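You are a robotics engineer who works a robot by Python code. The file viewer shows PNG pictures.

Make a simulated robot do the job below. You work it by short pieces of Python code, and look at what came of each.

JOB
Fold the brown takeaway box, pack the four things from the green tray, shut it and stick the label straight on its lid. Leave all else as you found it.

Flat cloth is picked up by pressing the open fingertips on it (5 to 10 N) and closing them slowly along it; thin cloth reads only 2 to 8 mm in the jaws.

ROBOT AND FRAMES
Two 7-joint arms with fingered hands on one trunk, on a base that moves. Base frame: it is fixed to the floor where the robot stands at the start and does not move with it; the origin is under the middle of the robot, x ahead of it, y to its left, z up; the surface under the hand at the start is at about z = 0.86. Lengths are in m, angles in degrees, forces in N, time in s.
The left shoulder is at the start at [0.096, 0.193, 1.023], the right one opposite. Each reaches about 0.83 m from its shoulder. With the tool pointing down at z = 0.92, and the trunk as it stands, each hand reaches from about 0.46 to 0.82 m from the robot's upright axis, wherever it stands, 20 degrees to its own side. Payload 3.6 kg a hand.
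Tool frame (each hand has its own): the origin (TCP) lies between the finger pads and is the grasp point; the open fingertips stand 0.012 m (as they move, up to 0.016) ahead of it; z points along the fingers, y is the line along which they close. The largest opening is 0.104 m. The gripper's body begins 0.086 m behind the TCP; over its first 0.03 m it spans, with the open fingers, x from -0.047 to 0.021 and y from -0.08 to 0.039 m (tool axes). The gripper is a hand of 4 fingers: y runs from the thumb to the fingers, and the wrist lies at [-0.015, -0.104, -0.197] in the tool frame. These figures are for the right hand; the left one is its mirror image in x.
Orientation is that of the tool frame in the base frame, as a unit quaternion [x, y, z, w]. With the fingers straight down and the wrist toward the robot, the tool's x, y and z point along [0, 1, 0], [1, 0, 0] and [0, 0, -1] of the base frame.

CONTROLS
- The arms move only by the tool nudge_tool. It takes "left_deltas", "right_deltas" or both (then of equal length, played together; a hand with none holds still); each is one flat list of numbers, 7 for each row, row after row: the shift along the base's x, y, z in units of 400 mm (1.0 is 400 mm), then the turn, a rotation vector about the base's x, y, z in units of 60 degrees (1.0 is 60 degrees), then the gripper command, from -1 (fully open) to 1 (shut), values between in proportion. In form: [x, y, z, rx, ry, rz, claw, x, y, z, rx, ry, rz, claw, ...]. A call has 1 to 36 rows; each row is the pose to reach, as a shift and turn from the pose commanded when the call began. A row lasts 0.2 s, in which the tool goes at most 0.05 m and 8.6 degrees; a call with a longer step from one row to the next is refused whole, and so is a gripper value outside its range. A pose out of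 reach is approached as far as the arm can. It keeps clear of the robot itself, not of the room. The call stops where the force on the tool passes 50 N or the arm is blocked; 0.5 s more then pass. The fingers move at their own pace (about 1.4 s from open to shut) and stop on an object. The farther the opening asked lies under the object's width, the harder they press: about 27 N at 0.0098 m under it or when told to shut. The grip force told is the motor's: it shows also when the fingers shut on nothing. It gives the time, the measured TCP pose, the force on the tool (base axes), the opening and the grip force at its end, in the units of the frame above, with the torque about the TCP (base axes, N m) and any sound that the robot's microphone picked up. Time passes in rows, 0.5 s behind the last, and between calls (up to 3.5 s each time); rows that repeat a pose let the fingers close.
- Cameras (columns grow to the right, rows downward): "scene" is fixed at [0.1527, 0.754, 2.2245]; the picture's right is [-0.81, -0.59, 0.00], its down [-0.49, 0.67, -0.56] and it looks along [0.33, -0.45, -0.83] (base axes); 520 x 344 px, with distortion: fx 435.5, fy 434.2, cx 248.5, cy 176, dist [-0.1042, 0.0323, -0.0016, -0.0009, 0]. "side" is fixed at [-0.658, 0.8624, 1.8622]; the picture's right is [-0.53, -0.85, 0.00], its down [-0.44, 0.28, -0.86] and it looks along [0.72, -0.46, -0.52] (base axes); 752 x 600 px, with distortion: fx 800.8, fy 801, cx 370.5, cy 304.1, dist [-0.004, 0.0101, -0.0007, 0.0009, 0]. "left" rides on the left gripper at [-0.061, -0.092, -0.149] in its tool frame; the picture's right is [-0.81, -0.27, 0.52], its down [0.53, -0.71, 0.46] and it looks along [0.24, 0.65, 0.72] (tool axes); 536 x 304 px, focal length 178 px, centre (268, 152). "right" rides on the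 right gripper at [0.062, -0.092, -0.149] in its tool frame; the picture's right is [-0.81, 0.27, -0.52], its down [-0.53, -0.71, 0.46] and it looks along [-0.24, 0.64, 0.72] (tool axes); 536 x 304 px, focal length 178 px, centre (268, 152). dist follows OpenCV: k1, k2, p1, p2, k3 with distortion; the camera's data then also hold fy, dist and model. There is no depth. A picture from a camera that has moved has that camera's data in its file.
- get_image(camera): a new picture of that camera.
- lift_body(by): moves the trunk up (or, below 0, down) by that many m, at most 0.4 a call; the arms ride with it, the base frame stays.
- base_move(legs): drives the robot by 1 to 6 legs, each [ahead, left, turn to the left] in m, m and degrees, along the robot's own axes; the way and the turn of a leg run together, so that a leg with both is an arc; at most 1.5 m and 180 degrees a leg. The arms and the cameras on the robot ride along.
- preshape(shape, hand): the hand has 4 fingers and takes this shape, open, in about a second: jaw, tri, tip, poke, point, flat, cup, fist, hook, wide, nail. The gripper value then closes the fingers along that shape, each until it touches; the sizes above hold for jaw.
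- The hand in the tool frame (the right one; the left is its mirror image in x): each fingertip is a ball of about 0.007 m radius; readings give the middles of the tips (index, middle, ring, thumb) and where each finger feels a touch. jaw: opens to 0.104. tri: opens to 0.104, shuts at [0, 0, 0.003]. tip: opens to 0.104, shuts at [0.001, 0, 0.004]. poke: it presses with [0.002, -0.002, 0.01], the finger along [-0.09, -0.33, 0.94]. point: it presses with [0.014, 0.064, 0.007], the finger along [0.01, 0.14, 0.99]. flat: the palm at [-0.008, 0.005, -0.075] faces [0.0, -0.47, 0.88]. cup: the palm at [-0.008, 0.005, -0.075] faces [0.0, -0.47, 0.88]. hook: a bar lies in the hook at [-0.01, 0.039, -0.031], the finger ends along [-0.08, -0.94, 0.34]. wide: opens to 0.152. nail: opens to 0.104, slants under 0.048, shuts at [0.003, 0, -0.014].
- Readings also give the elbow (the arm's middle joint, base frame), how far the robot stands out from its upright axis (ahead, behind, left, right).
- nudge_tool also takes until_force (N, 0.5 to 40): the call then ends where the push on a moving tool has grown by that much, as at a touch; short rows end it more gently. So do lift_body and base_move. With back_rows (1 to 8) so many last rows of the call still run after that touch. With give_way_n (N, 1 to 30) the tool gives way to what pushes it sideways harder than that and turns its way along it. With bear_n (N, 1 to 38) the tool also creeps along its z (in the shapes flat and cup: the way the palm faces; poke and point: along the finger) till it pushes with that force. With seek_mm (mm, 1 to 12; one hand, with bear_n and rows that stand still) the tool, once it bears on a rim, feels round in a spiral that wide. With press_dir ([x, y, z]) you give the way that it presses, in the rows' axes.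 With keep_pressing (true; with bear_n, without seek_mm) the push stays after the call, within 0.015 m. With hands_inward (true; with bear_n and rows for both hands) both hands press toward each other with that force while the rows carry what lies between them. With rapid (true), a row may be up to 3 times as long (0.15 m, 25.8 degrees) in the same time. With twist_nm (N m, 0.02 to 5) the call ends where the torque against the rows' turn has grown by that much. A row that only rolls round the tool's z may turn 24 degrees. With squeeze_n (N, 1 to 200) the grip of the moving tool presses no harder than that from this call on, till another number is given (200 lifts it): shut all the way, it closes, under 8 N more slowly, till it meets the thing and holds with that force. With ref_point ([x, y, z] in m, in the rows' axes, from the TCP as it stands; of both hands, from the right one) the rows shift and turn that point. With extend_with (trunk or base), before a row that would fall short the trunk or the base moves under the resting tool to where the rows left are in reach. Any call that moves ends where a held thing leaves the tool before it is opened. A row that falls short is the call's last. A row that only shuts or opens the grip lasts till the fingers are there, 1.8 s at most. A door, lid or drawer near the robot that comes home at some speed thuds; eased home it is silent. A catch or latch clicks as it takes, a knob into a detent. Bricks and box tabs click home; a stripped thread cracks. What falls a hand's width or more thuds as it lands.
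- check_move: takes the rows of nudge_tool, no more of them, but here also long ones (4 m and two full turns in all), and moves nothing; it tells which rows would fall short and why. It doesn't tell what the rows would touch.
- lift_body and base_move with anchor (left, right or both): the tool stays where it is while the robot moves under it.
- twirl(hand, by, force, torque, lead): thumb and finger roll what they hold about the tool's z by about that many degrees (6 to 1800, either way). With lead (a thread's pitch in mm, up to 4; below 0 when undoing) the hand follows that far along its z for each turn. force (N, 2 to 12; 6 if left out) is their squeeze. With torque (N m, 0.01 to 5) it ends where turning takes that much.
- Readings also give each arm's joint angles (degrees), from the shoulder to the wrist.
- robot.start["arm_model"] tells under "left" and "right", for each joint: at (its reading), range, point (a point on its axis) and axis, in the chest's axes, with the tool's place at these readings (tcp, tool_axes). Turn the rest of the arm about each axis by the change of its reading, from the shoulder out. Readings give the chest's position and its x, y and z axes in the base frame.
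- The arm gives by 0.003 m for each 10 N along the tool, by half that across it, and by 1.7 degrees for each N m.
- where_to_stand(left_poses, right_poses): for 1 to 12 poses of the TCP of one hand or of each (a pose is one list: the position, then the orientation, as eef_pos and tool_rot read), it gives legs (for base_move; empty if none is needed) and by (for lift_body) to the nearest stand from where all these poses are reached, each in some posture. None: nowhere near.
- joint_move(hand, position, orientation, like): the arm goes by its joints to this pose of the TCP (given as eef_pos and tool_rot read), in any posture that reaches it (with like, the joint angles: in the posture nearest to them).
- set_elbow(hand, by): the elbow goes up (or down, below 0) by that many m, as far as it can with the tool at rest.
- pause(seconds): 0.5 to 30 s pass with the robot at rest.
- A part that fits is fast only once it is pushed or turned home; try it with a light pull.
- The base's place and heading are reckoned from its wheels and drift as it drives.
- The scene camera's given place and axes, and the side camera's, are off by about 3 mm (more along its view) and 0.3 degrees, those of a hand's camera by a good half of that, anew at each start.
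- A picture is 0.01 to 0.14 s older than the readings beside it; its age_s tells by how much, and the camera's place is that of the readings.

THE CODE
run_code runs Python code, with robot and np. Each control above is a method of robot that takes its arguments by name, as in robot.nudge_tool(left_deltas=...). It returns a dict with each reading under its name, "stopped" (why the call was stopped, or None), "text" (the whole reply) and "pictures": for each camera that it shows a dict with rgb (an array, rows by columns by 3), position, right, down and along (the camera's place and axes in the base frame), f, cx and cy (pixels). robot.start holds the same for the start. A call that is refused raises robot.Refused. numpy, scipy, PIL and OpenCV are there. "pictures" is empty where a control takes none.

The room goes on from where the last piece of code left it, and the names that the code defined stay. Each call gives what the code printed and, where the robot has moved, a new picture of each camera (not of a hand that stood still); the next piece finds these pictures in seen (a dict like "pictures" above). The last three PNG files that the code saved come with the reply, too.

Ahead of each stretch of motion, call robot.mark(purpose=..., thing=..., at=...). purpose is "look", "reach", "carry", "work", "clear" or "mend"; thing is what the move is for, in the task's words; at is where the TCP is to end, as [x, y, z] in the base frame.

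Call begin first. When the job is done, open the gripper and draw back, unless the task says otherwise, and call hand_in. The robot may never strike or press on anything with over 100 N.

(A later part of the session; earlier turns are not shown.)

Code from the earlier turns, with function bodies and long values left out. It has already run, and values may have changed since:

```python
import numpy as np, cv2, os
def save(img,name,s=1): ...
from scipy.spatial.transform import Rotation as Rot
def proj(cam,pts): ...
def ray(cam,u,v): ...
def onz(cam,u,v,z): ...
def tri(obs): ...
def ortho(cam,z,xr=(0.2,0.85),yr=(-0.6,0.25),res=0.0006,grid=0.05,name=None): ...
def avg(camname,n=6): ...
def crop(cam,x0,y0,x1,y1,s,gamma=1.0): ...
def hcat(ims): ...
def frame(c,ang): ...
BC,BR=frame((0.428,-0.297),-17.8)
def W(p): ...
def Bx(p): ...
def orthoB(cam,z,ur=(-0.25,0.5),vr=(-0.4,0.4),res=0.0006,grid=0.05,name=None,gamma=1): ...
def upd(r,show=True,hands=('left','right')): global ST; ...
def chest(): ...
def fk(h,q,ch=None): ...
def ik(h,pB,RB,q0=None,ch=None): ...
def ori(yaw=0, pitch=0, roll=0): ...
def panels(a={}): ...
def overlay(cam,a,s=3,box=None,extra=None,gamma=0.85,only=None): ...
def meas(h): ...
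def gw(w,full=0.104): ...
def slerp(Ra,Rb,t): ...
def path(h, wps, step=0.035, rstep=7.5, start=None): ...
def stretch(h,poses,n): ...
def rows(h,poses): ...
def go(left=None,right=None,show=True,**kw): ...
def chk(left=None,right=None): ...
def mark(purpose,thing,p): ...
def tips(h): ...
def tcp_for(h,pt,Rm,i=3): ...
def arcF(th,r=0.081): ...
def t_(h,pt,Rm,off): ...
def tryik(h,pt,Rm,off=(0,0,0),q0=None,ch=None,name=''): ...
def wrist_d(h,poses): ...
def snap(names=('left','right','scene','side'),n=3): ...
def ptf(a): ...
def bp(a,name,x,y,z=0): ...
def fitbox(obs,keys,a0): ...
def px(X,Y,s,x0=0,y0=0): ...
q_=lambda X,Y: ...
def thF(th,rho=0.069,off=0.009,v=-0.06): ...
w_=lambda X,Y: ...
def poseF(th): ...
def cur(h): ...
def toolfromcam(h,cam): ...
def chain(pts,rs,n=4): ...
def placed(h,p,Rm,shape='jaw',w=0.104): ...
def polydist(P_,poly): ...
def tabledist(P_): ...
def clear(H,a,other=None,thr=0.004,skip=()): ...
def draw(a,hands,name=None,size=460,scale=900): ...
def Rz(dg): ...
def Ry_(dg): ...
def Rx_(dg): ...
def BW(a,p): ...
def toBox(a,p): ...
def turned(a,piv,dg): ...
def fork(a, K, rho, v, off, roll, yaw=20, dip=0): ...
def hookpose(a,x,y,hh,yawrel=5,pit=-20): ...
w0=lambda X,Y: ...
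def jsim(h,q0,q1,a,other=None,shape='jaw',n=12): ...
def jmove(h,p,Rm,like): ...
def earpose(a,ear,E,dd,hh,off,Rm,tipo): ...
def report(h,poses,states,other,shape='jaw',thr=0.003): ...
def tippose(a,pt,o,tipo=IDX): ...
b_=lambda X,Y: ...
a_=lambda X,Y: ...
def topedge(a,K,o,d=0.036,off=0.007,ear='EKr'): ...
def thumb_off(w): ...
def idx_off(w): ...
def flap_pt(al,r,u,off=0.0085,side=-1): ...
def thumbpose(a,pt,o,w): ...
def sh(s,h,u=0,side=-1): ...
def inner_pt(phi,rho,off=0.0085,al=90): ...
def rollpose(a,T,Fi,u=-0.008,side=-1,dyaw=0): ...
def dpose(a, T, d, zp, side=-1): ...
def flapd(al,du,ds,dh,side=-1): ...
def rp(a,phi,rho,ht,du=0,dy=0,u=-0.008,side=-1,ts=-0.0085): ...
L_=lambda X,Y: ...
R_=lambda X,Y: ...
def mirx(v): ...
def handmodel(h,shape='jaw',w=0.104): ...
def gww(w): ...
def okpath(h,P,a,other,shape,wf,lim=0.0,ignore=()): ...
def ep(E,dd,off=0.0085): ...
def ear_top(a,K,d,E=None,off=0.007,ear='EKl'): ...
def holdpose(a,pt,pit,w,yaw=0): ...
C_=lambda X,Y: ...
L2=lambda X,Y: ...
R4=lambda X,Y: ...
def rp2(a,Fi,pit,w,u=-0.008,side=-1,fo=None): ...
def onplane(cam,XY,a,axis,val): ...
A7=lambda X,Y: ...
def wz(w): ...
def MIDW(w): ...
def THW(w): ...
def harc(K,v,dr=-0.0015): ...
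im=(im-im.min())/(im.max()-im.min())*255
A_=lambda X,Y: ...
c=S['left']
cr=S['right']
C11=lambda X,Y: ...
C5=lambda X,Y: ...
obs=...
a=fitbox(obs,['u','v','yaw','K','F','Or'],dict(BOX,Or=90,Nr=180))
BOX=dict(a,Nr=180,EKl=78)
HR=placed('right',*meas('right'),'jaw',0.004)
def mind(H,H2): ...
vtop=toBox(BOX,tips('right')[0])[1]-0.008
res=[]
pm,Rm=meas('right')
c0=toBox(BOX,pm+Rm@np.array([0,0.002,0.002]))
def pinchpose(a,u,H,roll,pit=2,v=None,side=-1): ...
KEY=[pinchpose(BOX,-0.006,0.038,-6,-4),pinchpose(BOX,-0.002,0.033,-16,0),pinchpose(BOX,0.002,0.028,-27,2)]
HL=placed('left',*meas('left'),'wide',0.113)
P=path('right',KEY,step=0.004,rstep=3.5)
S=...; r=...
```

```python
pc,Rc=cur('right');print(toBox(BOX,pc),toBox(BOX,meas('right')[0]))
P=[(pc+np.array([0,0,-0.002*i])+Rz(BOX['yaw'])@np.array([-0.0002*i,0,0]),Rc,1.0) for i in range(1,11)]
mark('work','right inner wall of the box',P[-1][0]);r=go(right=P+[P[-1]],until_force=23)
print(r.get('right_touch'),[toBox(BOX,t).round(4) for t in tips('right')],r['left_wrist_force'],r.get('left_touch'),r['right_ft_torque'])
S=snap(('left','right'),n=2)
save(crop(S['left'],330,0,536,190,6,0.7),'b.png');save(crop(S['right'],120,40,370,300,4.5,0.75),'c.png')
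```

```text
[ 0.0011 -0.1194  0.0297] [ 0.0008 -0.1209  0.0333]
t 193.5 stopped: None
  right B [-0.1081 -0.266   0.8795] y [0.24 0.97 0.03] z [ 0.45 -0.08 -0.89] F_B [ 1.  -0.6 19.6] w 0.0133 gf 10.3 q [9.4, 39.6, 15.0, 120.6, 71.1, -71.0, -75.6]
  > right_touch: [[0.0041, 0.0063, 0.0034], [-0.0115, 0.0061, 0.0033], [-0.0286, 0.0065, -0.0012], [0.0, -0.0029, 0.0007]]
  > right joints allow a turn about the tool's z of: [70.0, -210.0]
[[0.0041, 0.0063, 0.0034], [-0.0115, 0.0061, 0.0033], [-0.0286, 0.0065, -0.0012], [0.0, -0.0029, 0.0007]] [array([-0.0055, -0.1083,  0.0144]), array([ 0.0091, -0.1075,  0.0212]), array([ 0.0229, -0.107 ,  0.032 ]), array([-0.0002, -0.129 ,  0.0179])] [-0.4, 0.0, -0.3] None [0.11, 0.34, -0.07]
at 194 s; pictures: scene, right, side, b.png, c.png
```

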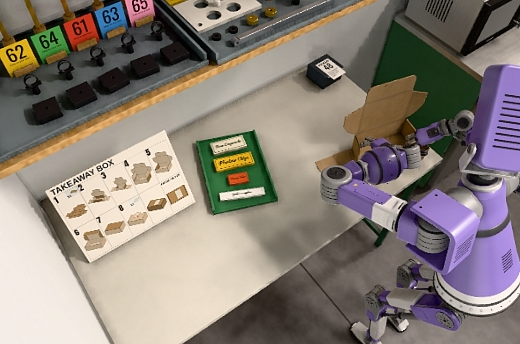

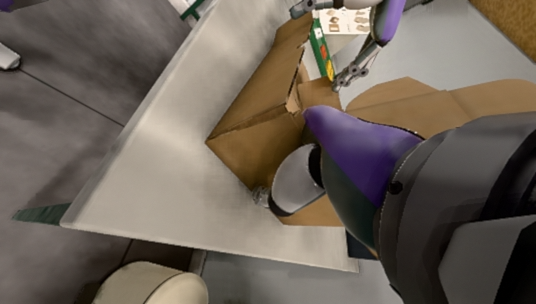

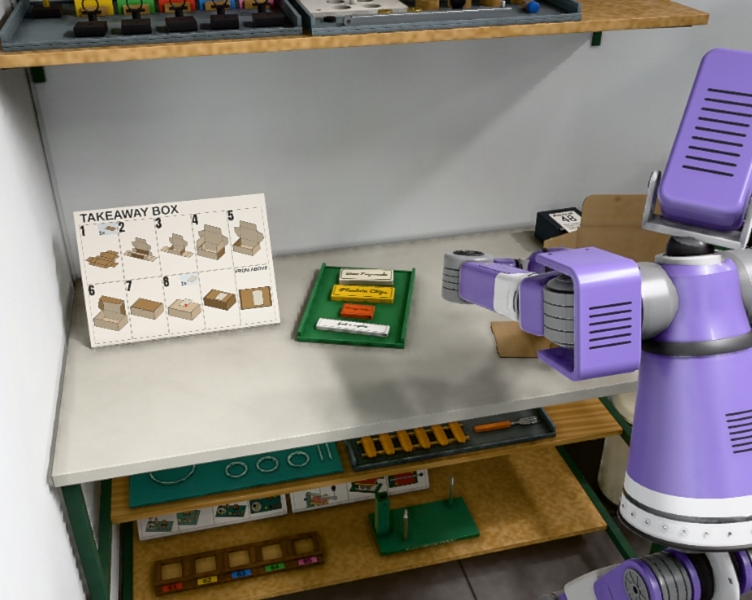

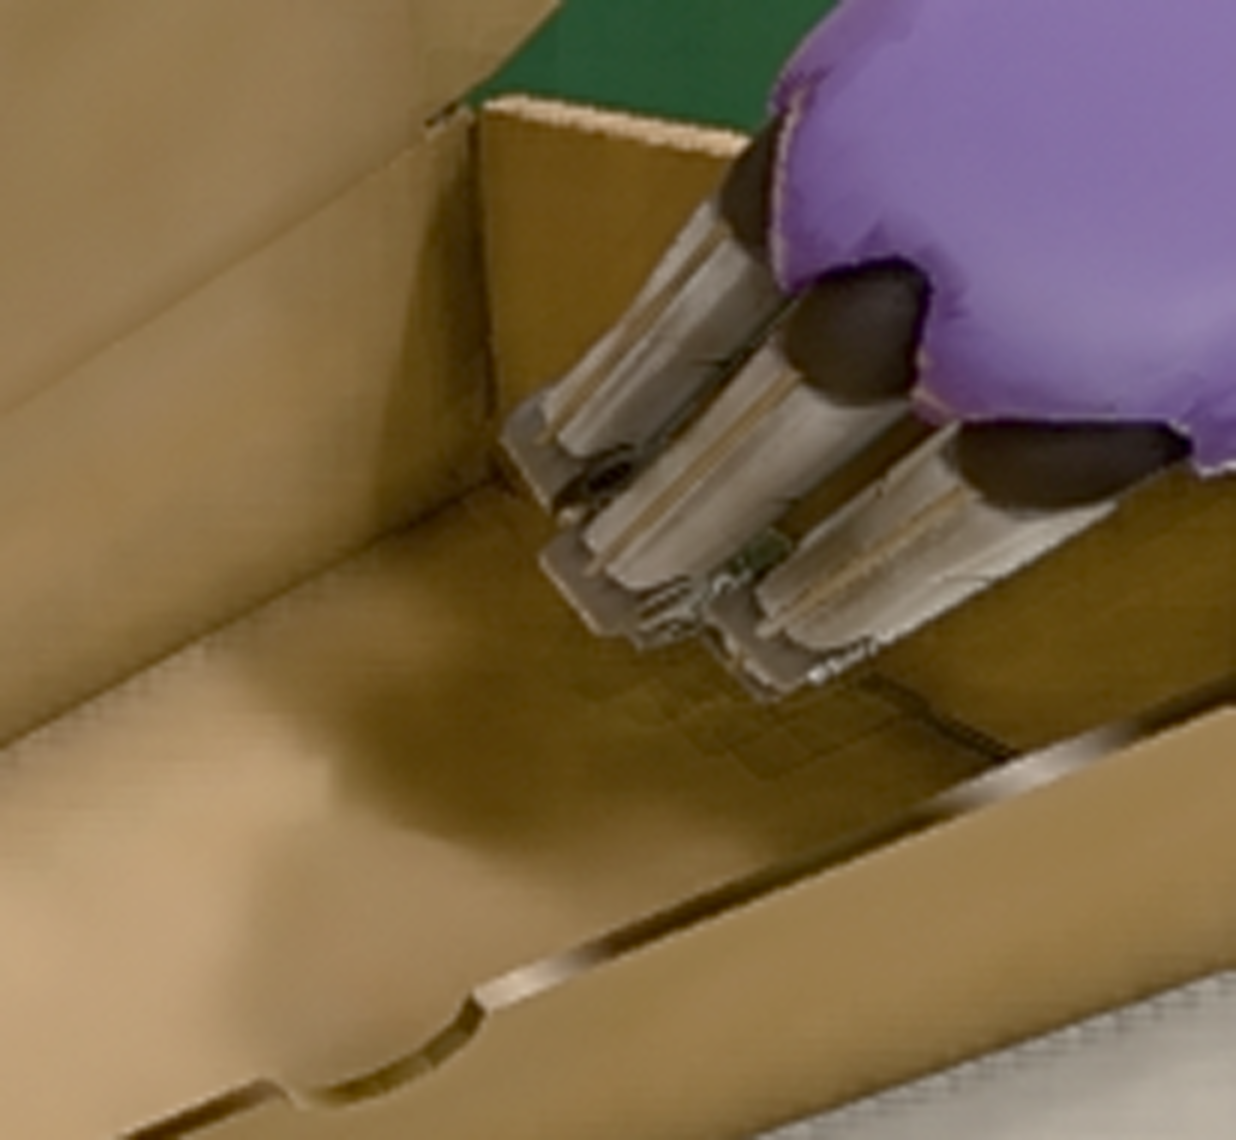

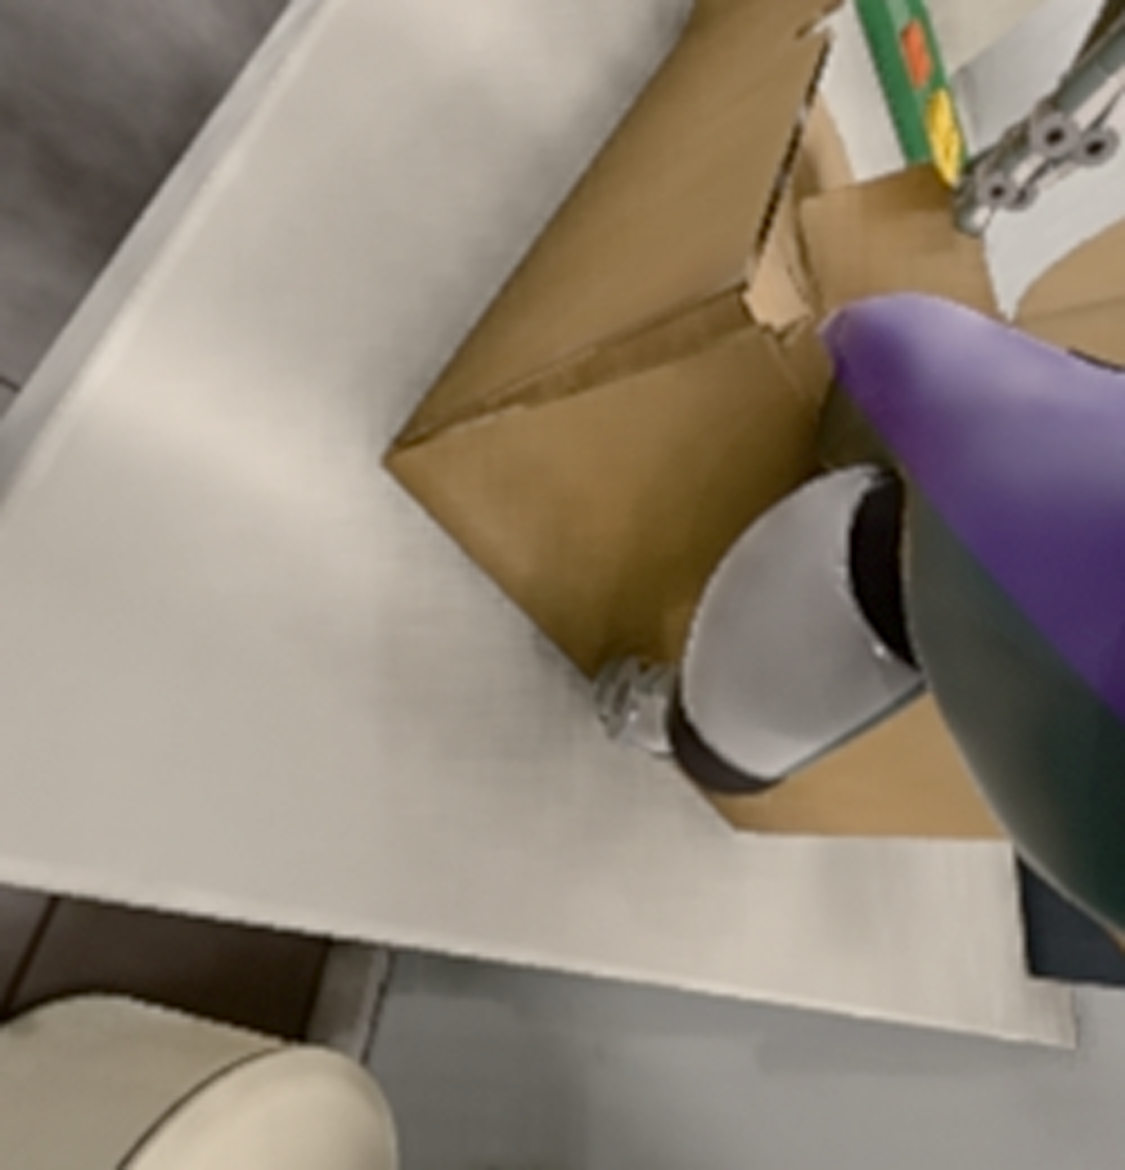

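```python
pc,Rc=cur('right');ax=Rz(BOX['yaw'])@np.array([0,1,0.])
P=[(pc+np.array([0,0,-0.0007*i]),Rot.from_rotvec(-ax*np.radians(0.7*i)).as_matrix()@Rc,1.0) for i in range(1,9)]
print((Rz(-BOX['yaw'])@P[-1][1])[:,2])
mark('work','right inner wall of the box',P[-1][0]);r=go(right=P+[P[-1]],until_force=20)
print(r.get('right_touch'),[toBox(BOX,t).round(4) for t in tips('right')],r['left_wrist_force'],r.get('left_touch'),(np.array(r['right_ft_torque'])@BR@Rz(BOX['yaw'])).round(2))
S=snap(('left','right'),n=2)
save(crop(S['left'],330,0,536,190,6,0.7),'b.png');save(crop(S['right'],190,60,350,200,8,0.75),'c.png')
```

```text
[ 0.5384  0.0349 -0.8419]
t 195.6 stopped: None
  right B [-0.1087 -0.267   0.8774] y [0.25 0.97 0.02] z [ 0.49 -0.1  -0.87] F_B [ 7.4  2.4 30.7] w 0.0132 gf 10.3 q [7.1, 38.4, 15.9, 122.1, 69.3, -68.4, -77.4]
  > left_touch: [-, -, [0.0266, 0.0703, 0.0019], -]
  > right_touch: [[0.0068, 0.0091, 0.0068], [-0.0111, 0.0064, 0.0034], [-0.0278, 0.0069, 0.0002], [-0.0013, -0.0031, 0.0009]]
  > right joints allow a turn about the tool's z of: [60.0, -220.0]
  > heard: click, click
[[0.0068, 0.0091, 0.0068], [-0.0111, 0.0064, 0.0034], [-0.0278, 0.0069, 0.0002], [-0.0013, -0.0031, 0.0009]] [array([-0.0055, -0.1094,  0.012 ]), array([ 0.0087, -0.1088,  0.0196]), array([ 0.022 , -0.1083,  0.031 ]), array([ 0.0001, -0.1292,  0.0163])] [0.5, 0.2, -0.2] [None, None, [0.0266, 0.0703, 0.0019], None] [-0.3   1.89 -0.3 ]
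at 196 s; pictures: scene, side, b.png, c.png
```

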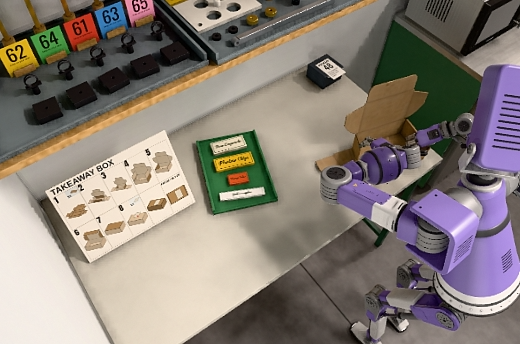

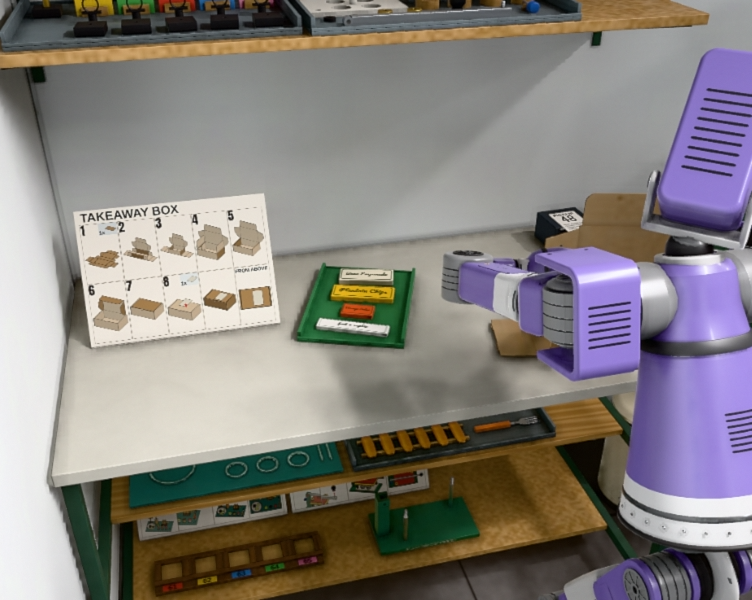

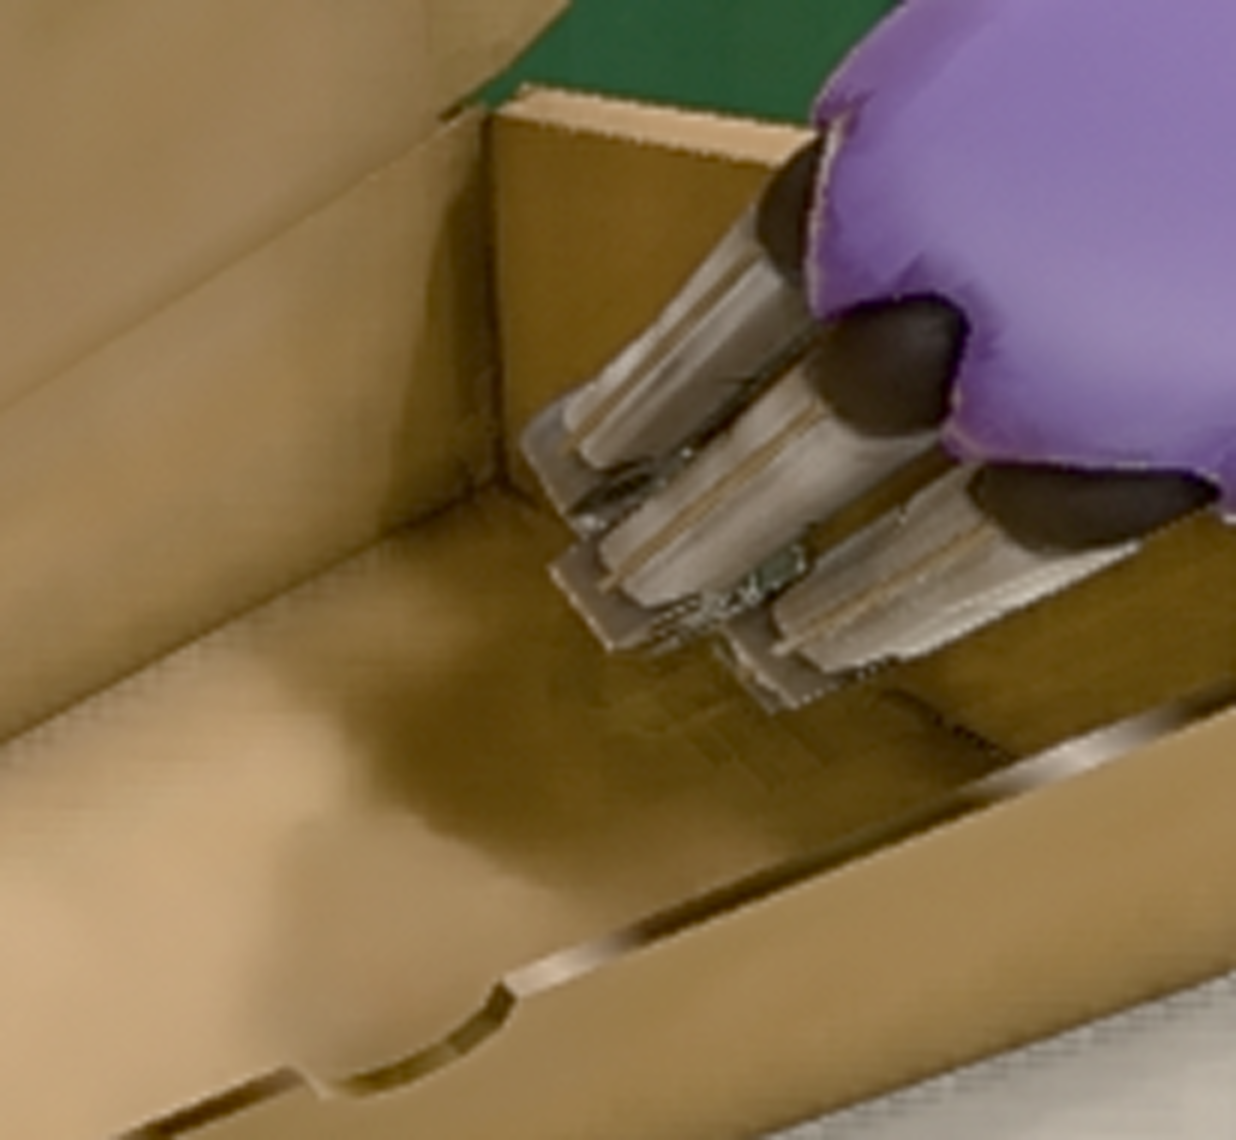

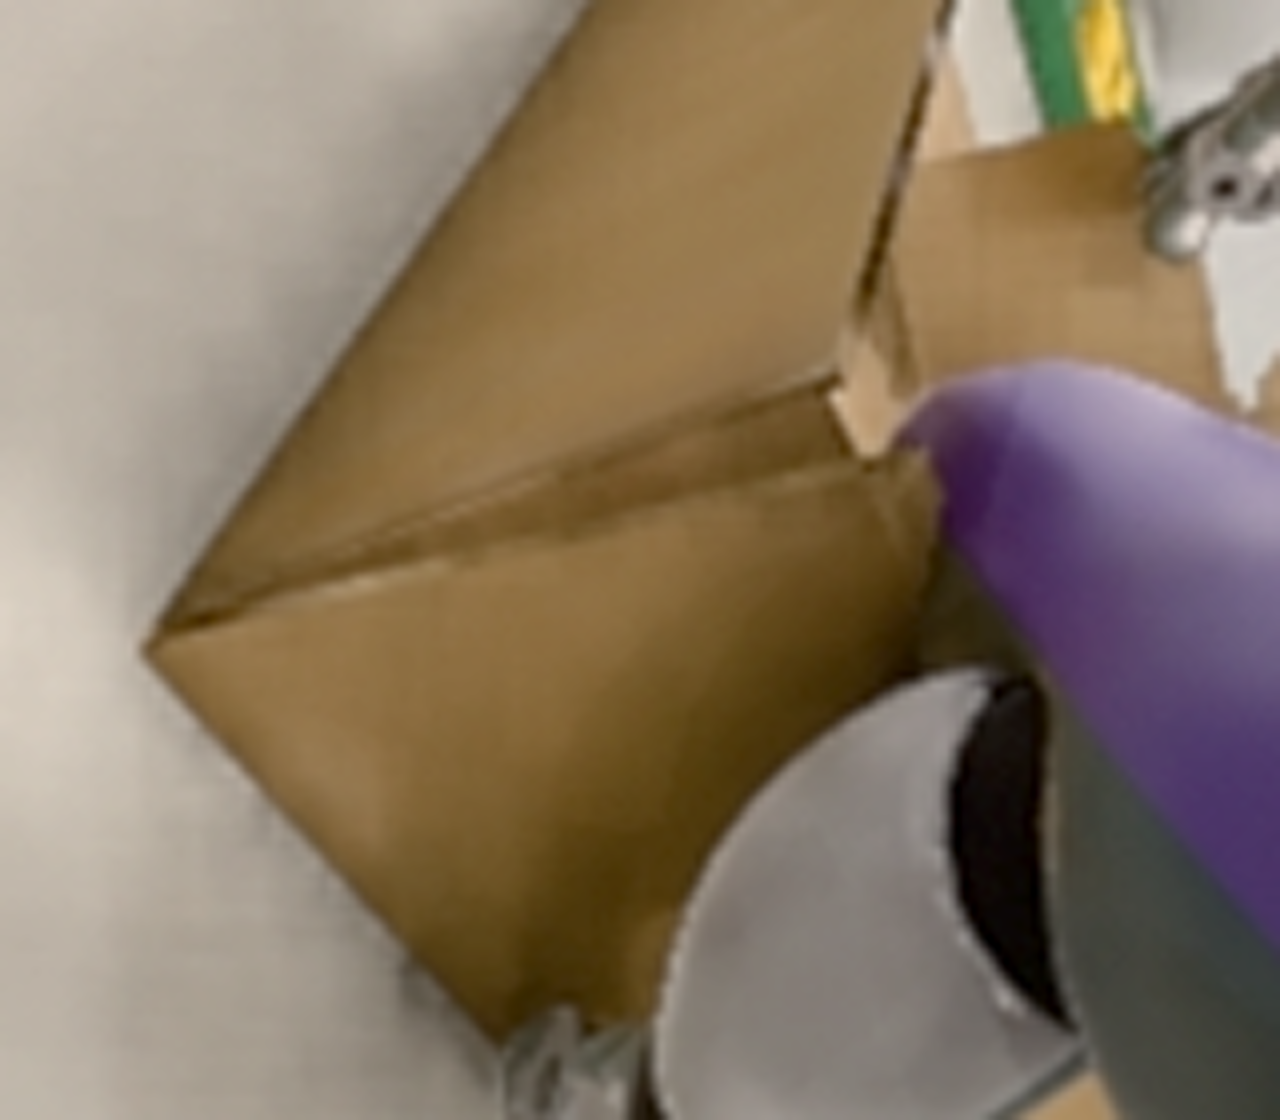

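```python
pc,Rc=cur('right');ax=Rz(BOX['yaw'])@np.array([0,1,0.])
PR=[(pc+np.array([0,0,0.0014*i]),Rot.from_rotvec(ax*np.radians(0.9*i)).as_matrix()@Rc,1.0) for i in range(1,5)]
BOX=dict(BOX,u=BOX['u']+0.003,EFl=-14,EKl=72)
def thpose(a,pt,o,w):
    Rm=Rz(a['yaw'])@ori(*o);return np.array(pt)-Rm@THW(w),Rm,gww(w)
T0=tips('left')[3];print(toBox(BOX,T0))
oT=(0,27,0);wT=0.072
def et(E,dd=0.05,off=0.0085): return thpose(BOX,bp(dict(BOX,EFl=E),'EFl',-(0.0765+0.058),0.118+dd,-off),oT,wT)
k1=thpose(BOX,BW(BOX,[-0.108,0.095,0.066]),(3,20,0),0.105);k2=thpose(BOX,BW(BOX,[-0.113,0.135,0.062]),oT,0.085);k3=et(-20,0.052,0.0105)
P1=path('left',[k1,k2,k3],step=0.02,rstep=6)
wf=lambda g:0.152*(1-g)/2
for (p,Rm,g) in P1: print(toBox(BOX,p).round(3),clear(placed('left',p,Rm,'wide',wf(g)),BOX,HR,thr=0.004))
Es=(0,20,40,60,80,100,118,134,146,152)
P2=[et(E) for E in Es]
for E,(p,Rm,g) in zip(Es,P2): print(E,toBox(BOX,p).round(3),clear(placed('left',p,Rm,'wide',wf(g)),dict(BOX,EFl=E),HR,thr=0.004))
r=chk(left=P1+P2)
```

```text
[-0.1066  0.0878  0.0643]
[-0.047  0.096  0.08 ] []
[-0.053  0.098  0.087] []
[-0.059  0.11   0.087] []
[-0.064  0.123  0.087] []
[-0.07   0.135  0.087] []
[-0.071  0.149  0.082] []
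[-0.072  0.163  0.077] []
0 [-0.053  0.168  0.079] ['thumb-EFl 1']
20 [-0.035  0.168  0.081] ['thumb-EFl 1']
40 [-0.019  0.162  0.082] ['thumb-EFl 1']
60 [-0.005  0.15   0.083] ['thumb-EFl 0']
80 [0.004 0.135 0.084] ['thumb-EFl -0']
100 [0.006 0.118 0.084] ['thumb-EFl -4']
118 [0.004 0.102 0.084] ['thumb-EFl -6']
134 [-0.002  0.089  0.083] ['thumb-EFl -8']
146 [-0.009  0.081  0.083] ['thumb-EFl -9']
152 [-0.013  0.078  0.082] ['thumb-EFl -10']
every row is in reach
left fingertips at the last pose, as now bent (base frame): [[0.387, -0.38, 0.971], [0.398, -0.367, 0.972], [0.406, -0.352, 0.976], [0.292, -0.313, 0.916]]
at 196 s; pictures: scene, side
```

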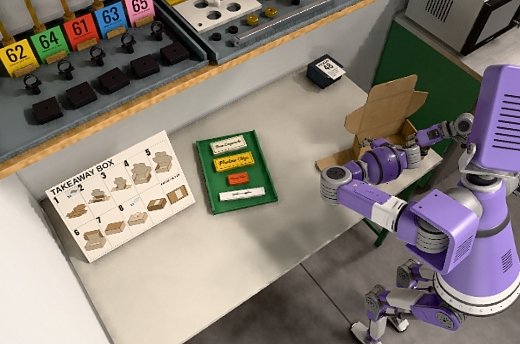

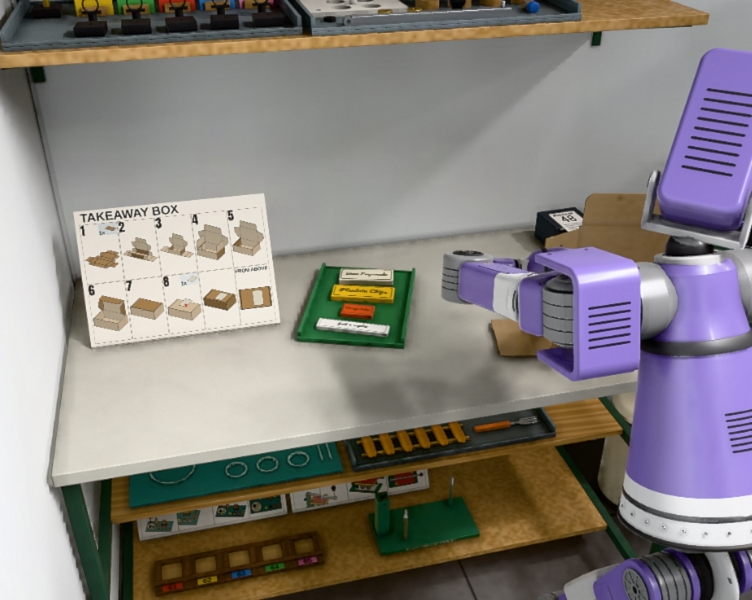

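```python
mark('reach','front left ear of the box',P1[-1][0]);r=go(left=P1,right=PR+[PR[-1]]*3,squeeze_n=25)
print(r.get('left_touch'),(np.array(r['right_ft_torque'])@BR@Rz(BOX['yaw'])).round(2))
S=snap(('left',),n=2);save(overlay(S['left'],BOX,2.5),'a.png')
if not r['stopped'] and not r.get('left_touch'):
    P2=[et(E) for E in (0,20,40,60,80,100,116,130,139,143)]
    mark('work','front left ear of the box',P2[-1][0]);r=go(left=P2)
    print(r.get('left_touch'))
    S=snap(('left','right'),n=2);save(overlay(S['left'],dict(BOX,EFl=152),2.5),'b.png');save(overlay(S['right'],dict(BOX,EFl=152),4,(150,0,400,230)),'c.png')
```

```text
t 197.5 stopped: None
  left B [-0.1013  0.0237  0.9401] y [ 0.86 -0.22  0.45] z [ 0.44 -0.11 -0.89] F_B [-0.2 -0.9  0.5] w 0.074 gf 6.8 q [97.2, 32.6, -113.4, 137.9, -6.3, -91.4, 102.0]
  right B [-0.1085 -0.2669  0.8778] y [0.24 0.97 0.03] z [ 0.48 -0.09 -0.87] F_B [ 3.7  0.1 16.5] w 0.0101 gf 25.0 q [7.8, 38.9, 15.5, 121.4, 70.1, -69.1, -77.1]
  > right_touch: [[0.0076, 0.0083, 0.0055], [-0.0108, 0.0057, 0.0038], [-0.0278, 0.0056, -0.0002], [-0.0002, -0.0023, 0.0015]]
  > left joints allow a turn about the tool's z of: [260.0, -30.0]
  > right joints allow a turn about the tool's z of: [60.0, -210.0]
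None [-0.16  0.29 -0.18]
t 200.0 stopped: None
  left B [-0.0584 -0.0681  0.9429] y [ 0.86 -0.22  0.45] z [ 0.44 -0.11 -0.89] F_B [-0.   1.5  0.4] w 0.0714 gf 0.0 q [97.6, 15.7, -106.7, 120.6, 2.8, -89.8, 100.7]
  > left_touch: [-, -, -, [-0.0045, -0.0549, -0.028]]
  > right_touch: [[0.0081, 0.0064, 0.0057], [-0.0116, 0.006, 0.0031], [-0.0261, 0.0058, 0.0001], [-0.0009, -0.0025, 0.0009]]
  > left joints allow a turn about the tool's z of: [180.0, -40.0]
[None, None, None, [-0.0045, -0.0549, -0.028]]
at 200 s; pictures: scene, right, left, side, a.png, b.png, c.png
```

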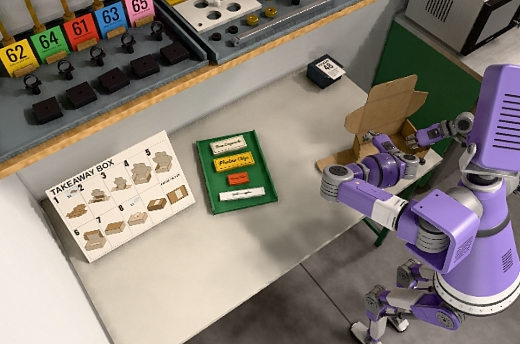

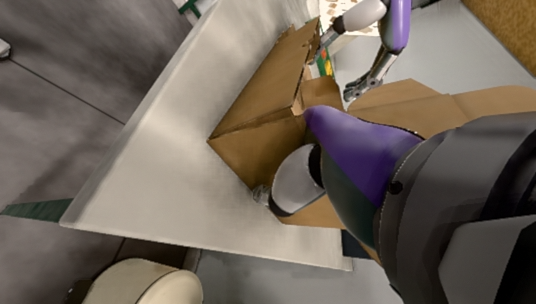

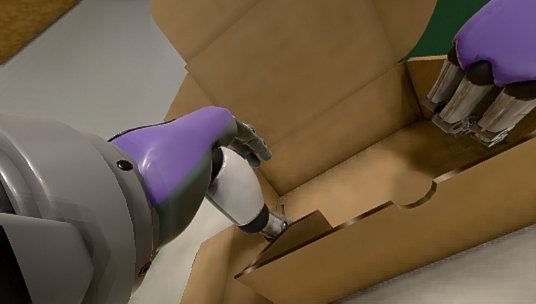

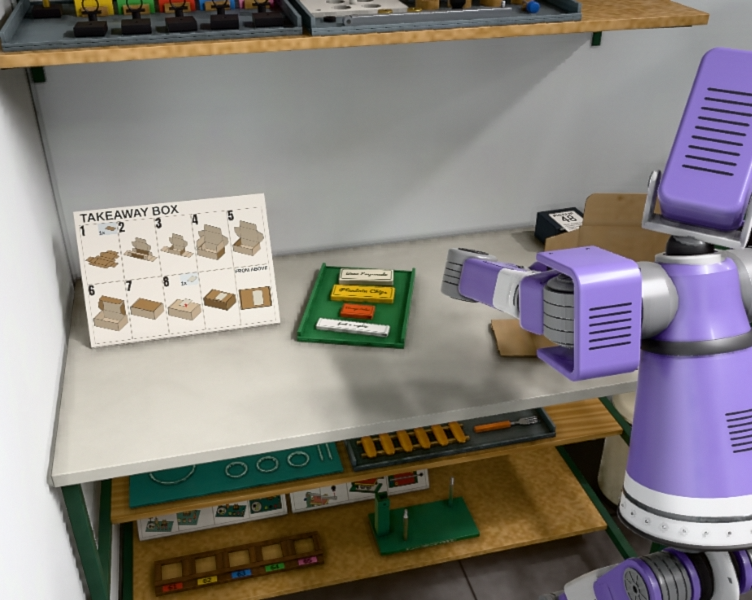

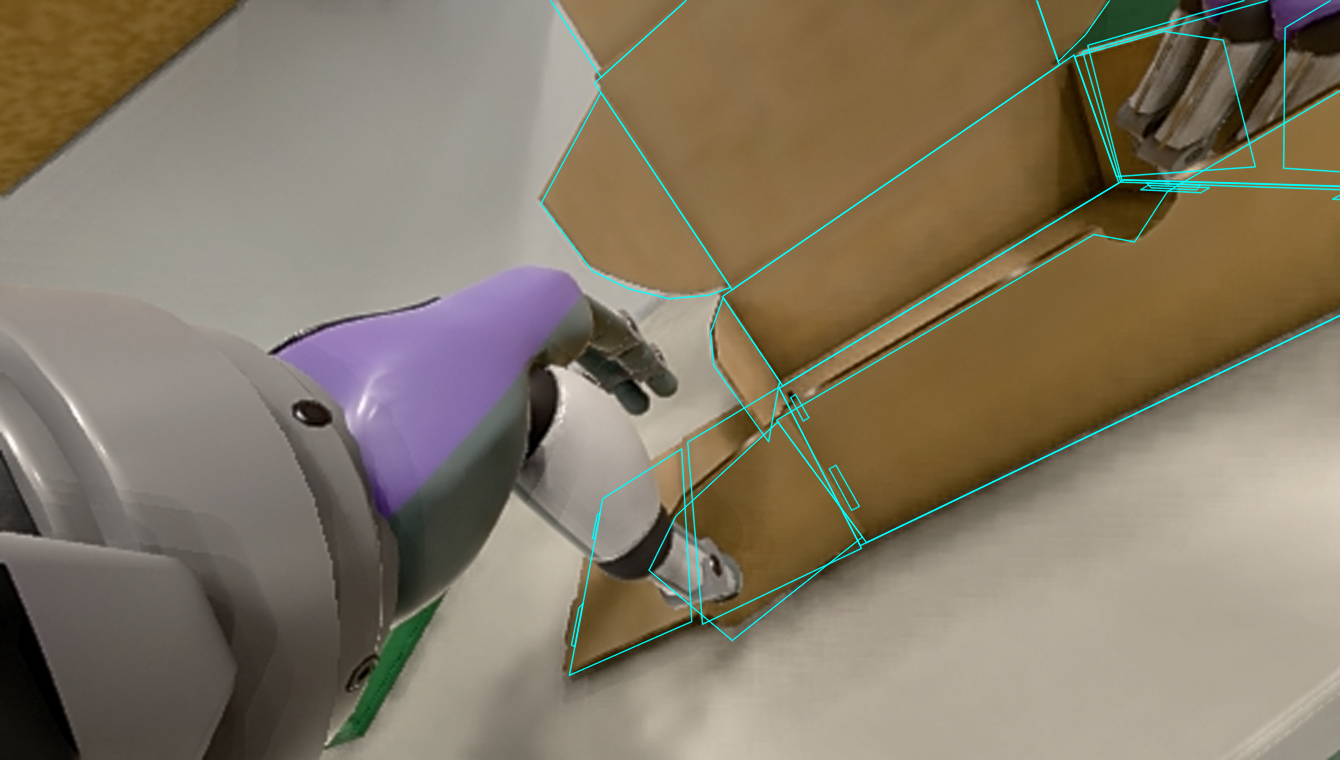

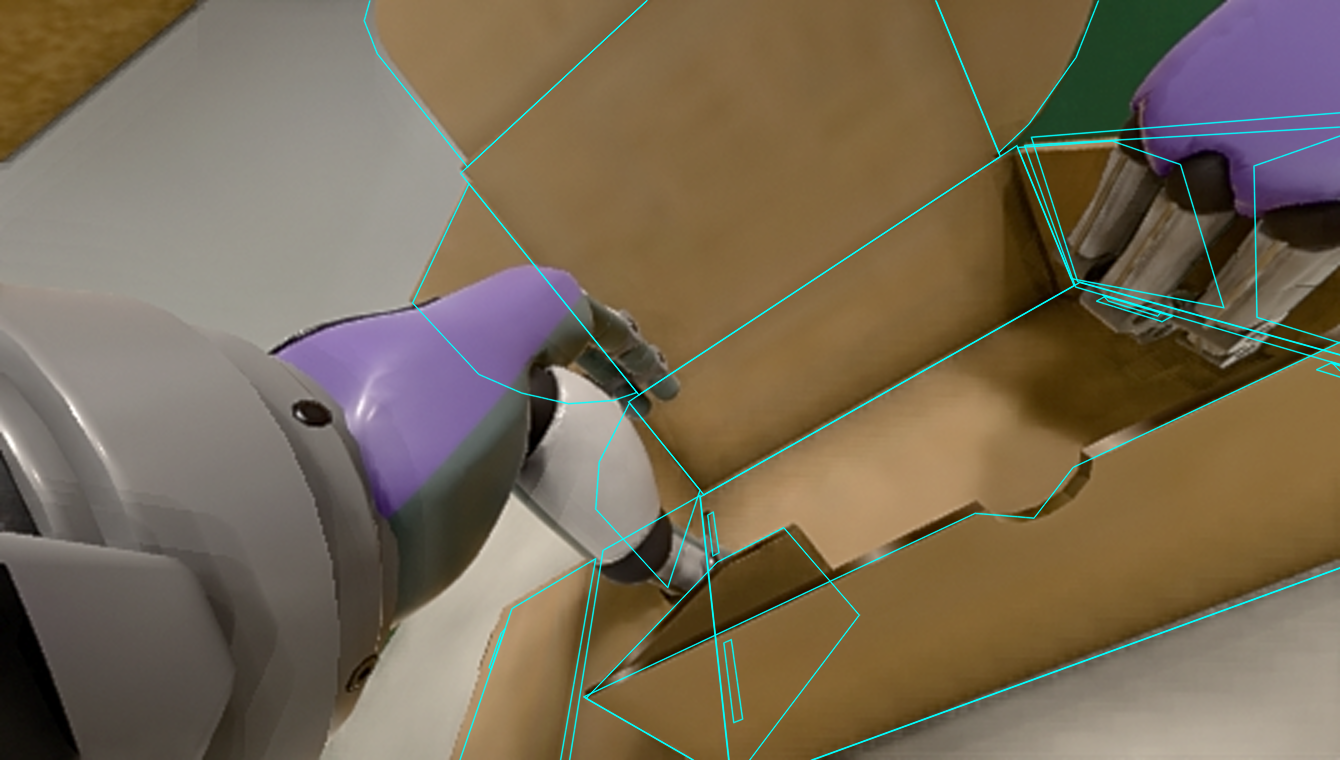

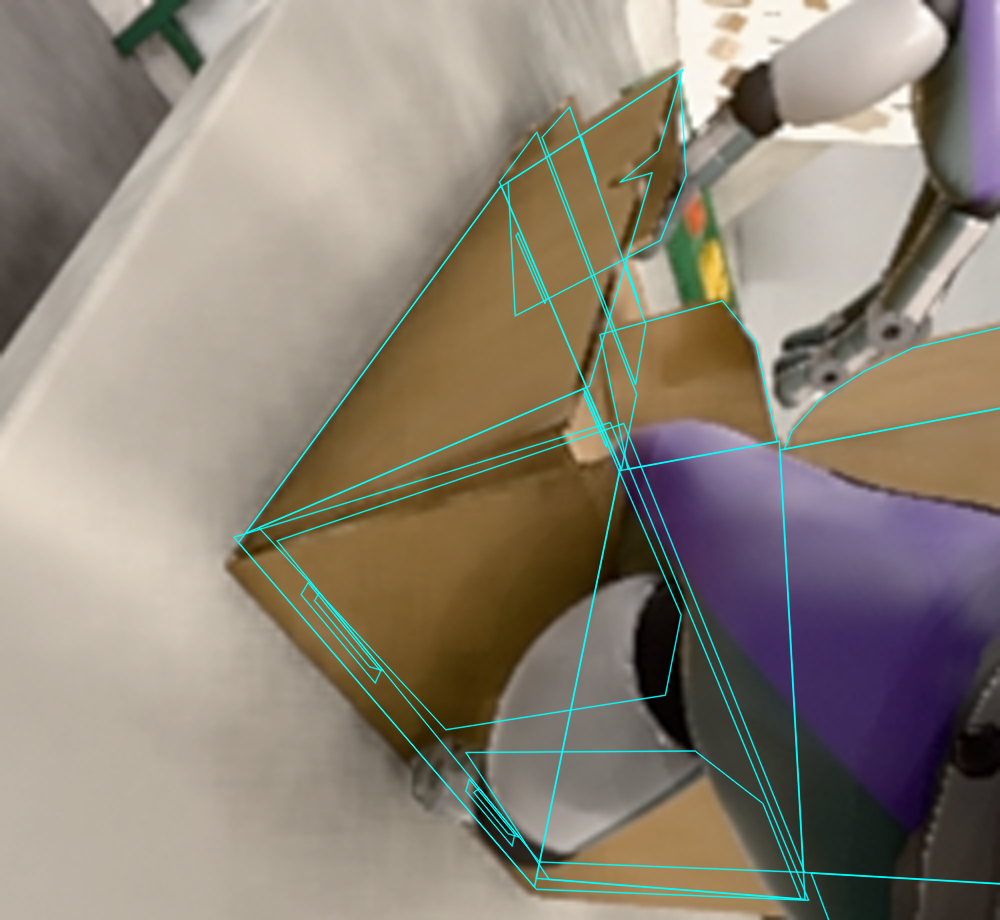

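```python
Pa=[et(149)]+[et(E,0.05,of) for E,of in ((135,0.0085),(115,0.0085),(97,0.009),(84,0.011))]
oK=(0,33,0);IC=np.array([-0.006,0.007,0.004])
def ek(E,dd=0.05,off=0.0085): return (*earpose(BOX,'EKl',E,dd,0.06,off,ori(*oK),IC),gww(0.002))
w1=thpose(BOX,BW(BOX,[-0.025,0.155,0.062]),(0,29,0),0.05);w2=thpose(BOX,BW(BOX,[0.0,0.165,0.058]),(0,32,0),0.012)
Pb=path('left',[w1,w2,ek(62,0.05)],step=0.012,start=Pa[-1])
Es=(75,92,110,128,143,155,163)
Pc=[ek(E) for E in Es]
BOX['EFl']=80
for (p,Rm,g) in Pb: print(toBox(BOX,p).round(3),round(wf(g),3),clear(placed('left',p,Rm,'wide',wf(g)),BOX,HR,thr=0.004))
for E,(p,Rm,g) in zip(Es,Pc): print(E,toBox(BOX,p).round(3),clear(placed('left',p,Rm,'wide',wf(g)),dict(BOX,EKl=E),HR,thr=0.004))
r=chk(left=Pa+Pb+Pc)
```

```text
[0.003 0.145 0.082] 0.061 []
[0.002 0.155 0.08 ] 0.05 []
[0.006 0.16  0.074] 0.031 []
[0.011 0.165 0.067] 0.012 []
[0.018 0.162 0.066] 0.009 []
[0.026 0.158 0.064] 0.005 []
[0.034 0.155 0.063] 0.002 []
75 [0.028 0.145 0.064] ['idx-EKl -2', 'thumb-EFl 4', 'thumb-EKl -1']
92 [0.024 0.131 0.064] ['idx-EKl -0', 'thumb-EFl -8']
110 [0.024 0.115 0.064] ['idx-EKl -0', 'thumb-EFl 2']
128 [0.03  0.1   0.063] ['idx-EKl -0']
143 [0.037 0.089 0.063] ['idx-EKl -1']
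155 [0.045 0.082 0.062] ['idx-EKl -1']
163 [0.051 0.079 0.061] ['idx-EKl -1']
every row is in reach
left fingertips at the last pose, as now bent (base frame): [[0.427, -0.404, 0.943], [0.436, -0.39, 0.943], [0.443, -0.376, 0.947], [0.367, -0.361, 0.896]]
at 200 s; pictures: scene, side
```

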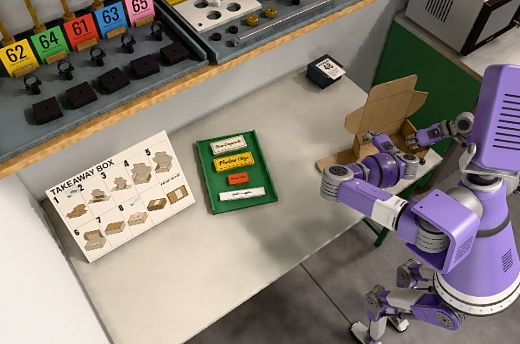

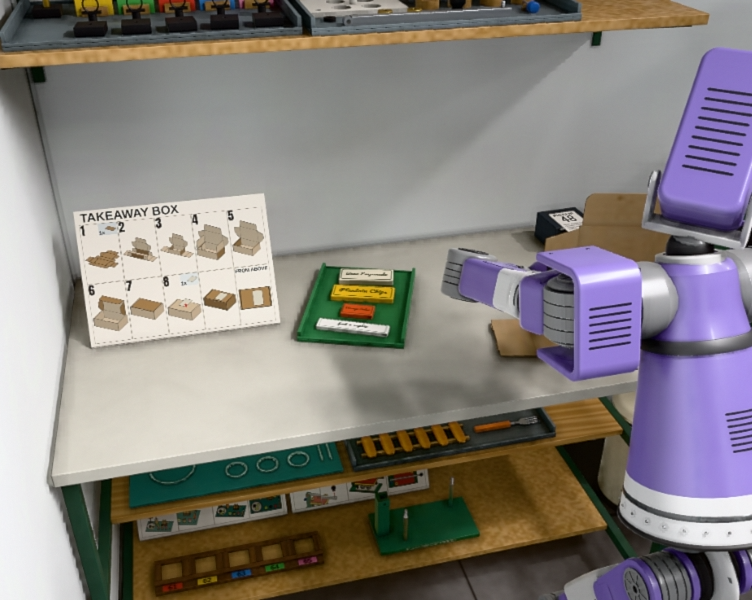

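```python
def ek(E,dd,pit,off=0.0085): return (*earpose(BOX,'EKl',E,dd,0.06,off,ori(0,pit,0),IC),gww(0.002))
w1=thpose(BOX,BW(BOX,[-0.025,0.155,0.062]),(0,26,0),0.05);w2=thpose(BOX,BW(BOX,[0.008,0.162,0.058]),(0,20,0),0.012)
Pb=path('left',[w1,w2,ek(60,0.044,16)],step=0.012,start=Pa[-1])
Es=((75,0.042,15),(92,0.042,15),(110,0.044,18),(128,0.047,24),(143,0.05,29),(155,0.05,32),(163,0.05,33))
Pc=[ek(*e) for e in Es]
ok=okpath('left',Pb,BOX,HR,'wide',wf,0.002) and okpath('left',Pc,[dict(BOX,EKl=e[0]) for e in Es],HR,'wide',wf,0.003,ignore=('-EKl',))
Pd=[Pc[i] for i in (5,4,3,2)]+[ek(95,0.042,15),ek(84,0.042,15,0.010),ek(80,0.042,15,0.022)]
r=chk(left=Pa+Pb+Pc+Pd)
if ok and 'every row' in r['text']:
    mark('work','back left ear of the box',Pc[-1][0]);r=go(left=Pa+Pb+Pc+Pd)
    print(r.get('left_touch'))
    S=snap(('left','right'),n=2);save(overlay(S['left'],dict(BOX,EKl=82),2.5),'b.png');save(overlay(S['right'],dict(BOX,EKl=82),4,(150,0,400,230)),'c.png')
```

```text
every row is in reach
left fingertips at the last pose, as now bent (base frame): [[0.458, -0.336, 0.934], [0.467, -0.322, 0.934], [0.475, -0.308, 0.938], [0.389, -0.287, 0.912]]
t 205.3 stopped: None
  left B [ 0.0014 -0.0115  0.9265] y [ 0.94 -0.24  0.26] z [ 0.25 -0.07 -0.97] F_B [0.6 0.3 0.5] w 0.0001 gf 24.8 q [104.3, 25.4, -105.3, 112.5, 20.7, -70.1, 92.9]
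  > right_touch: [[0.0079, 0.0073, 0.0059], [-0.0114, 0.0061, 0.003], [-0.0267, 0.0064, 0.0012], [-0.0004, -0.0039, 0.0009]]
  > left joints allow a turn about the tool's z of: [70.0, -110.0]
None
at 205 s; pictures: scene, left, side, b.png, c.png
```

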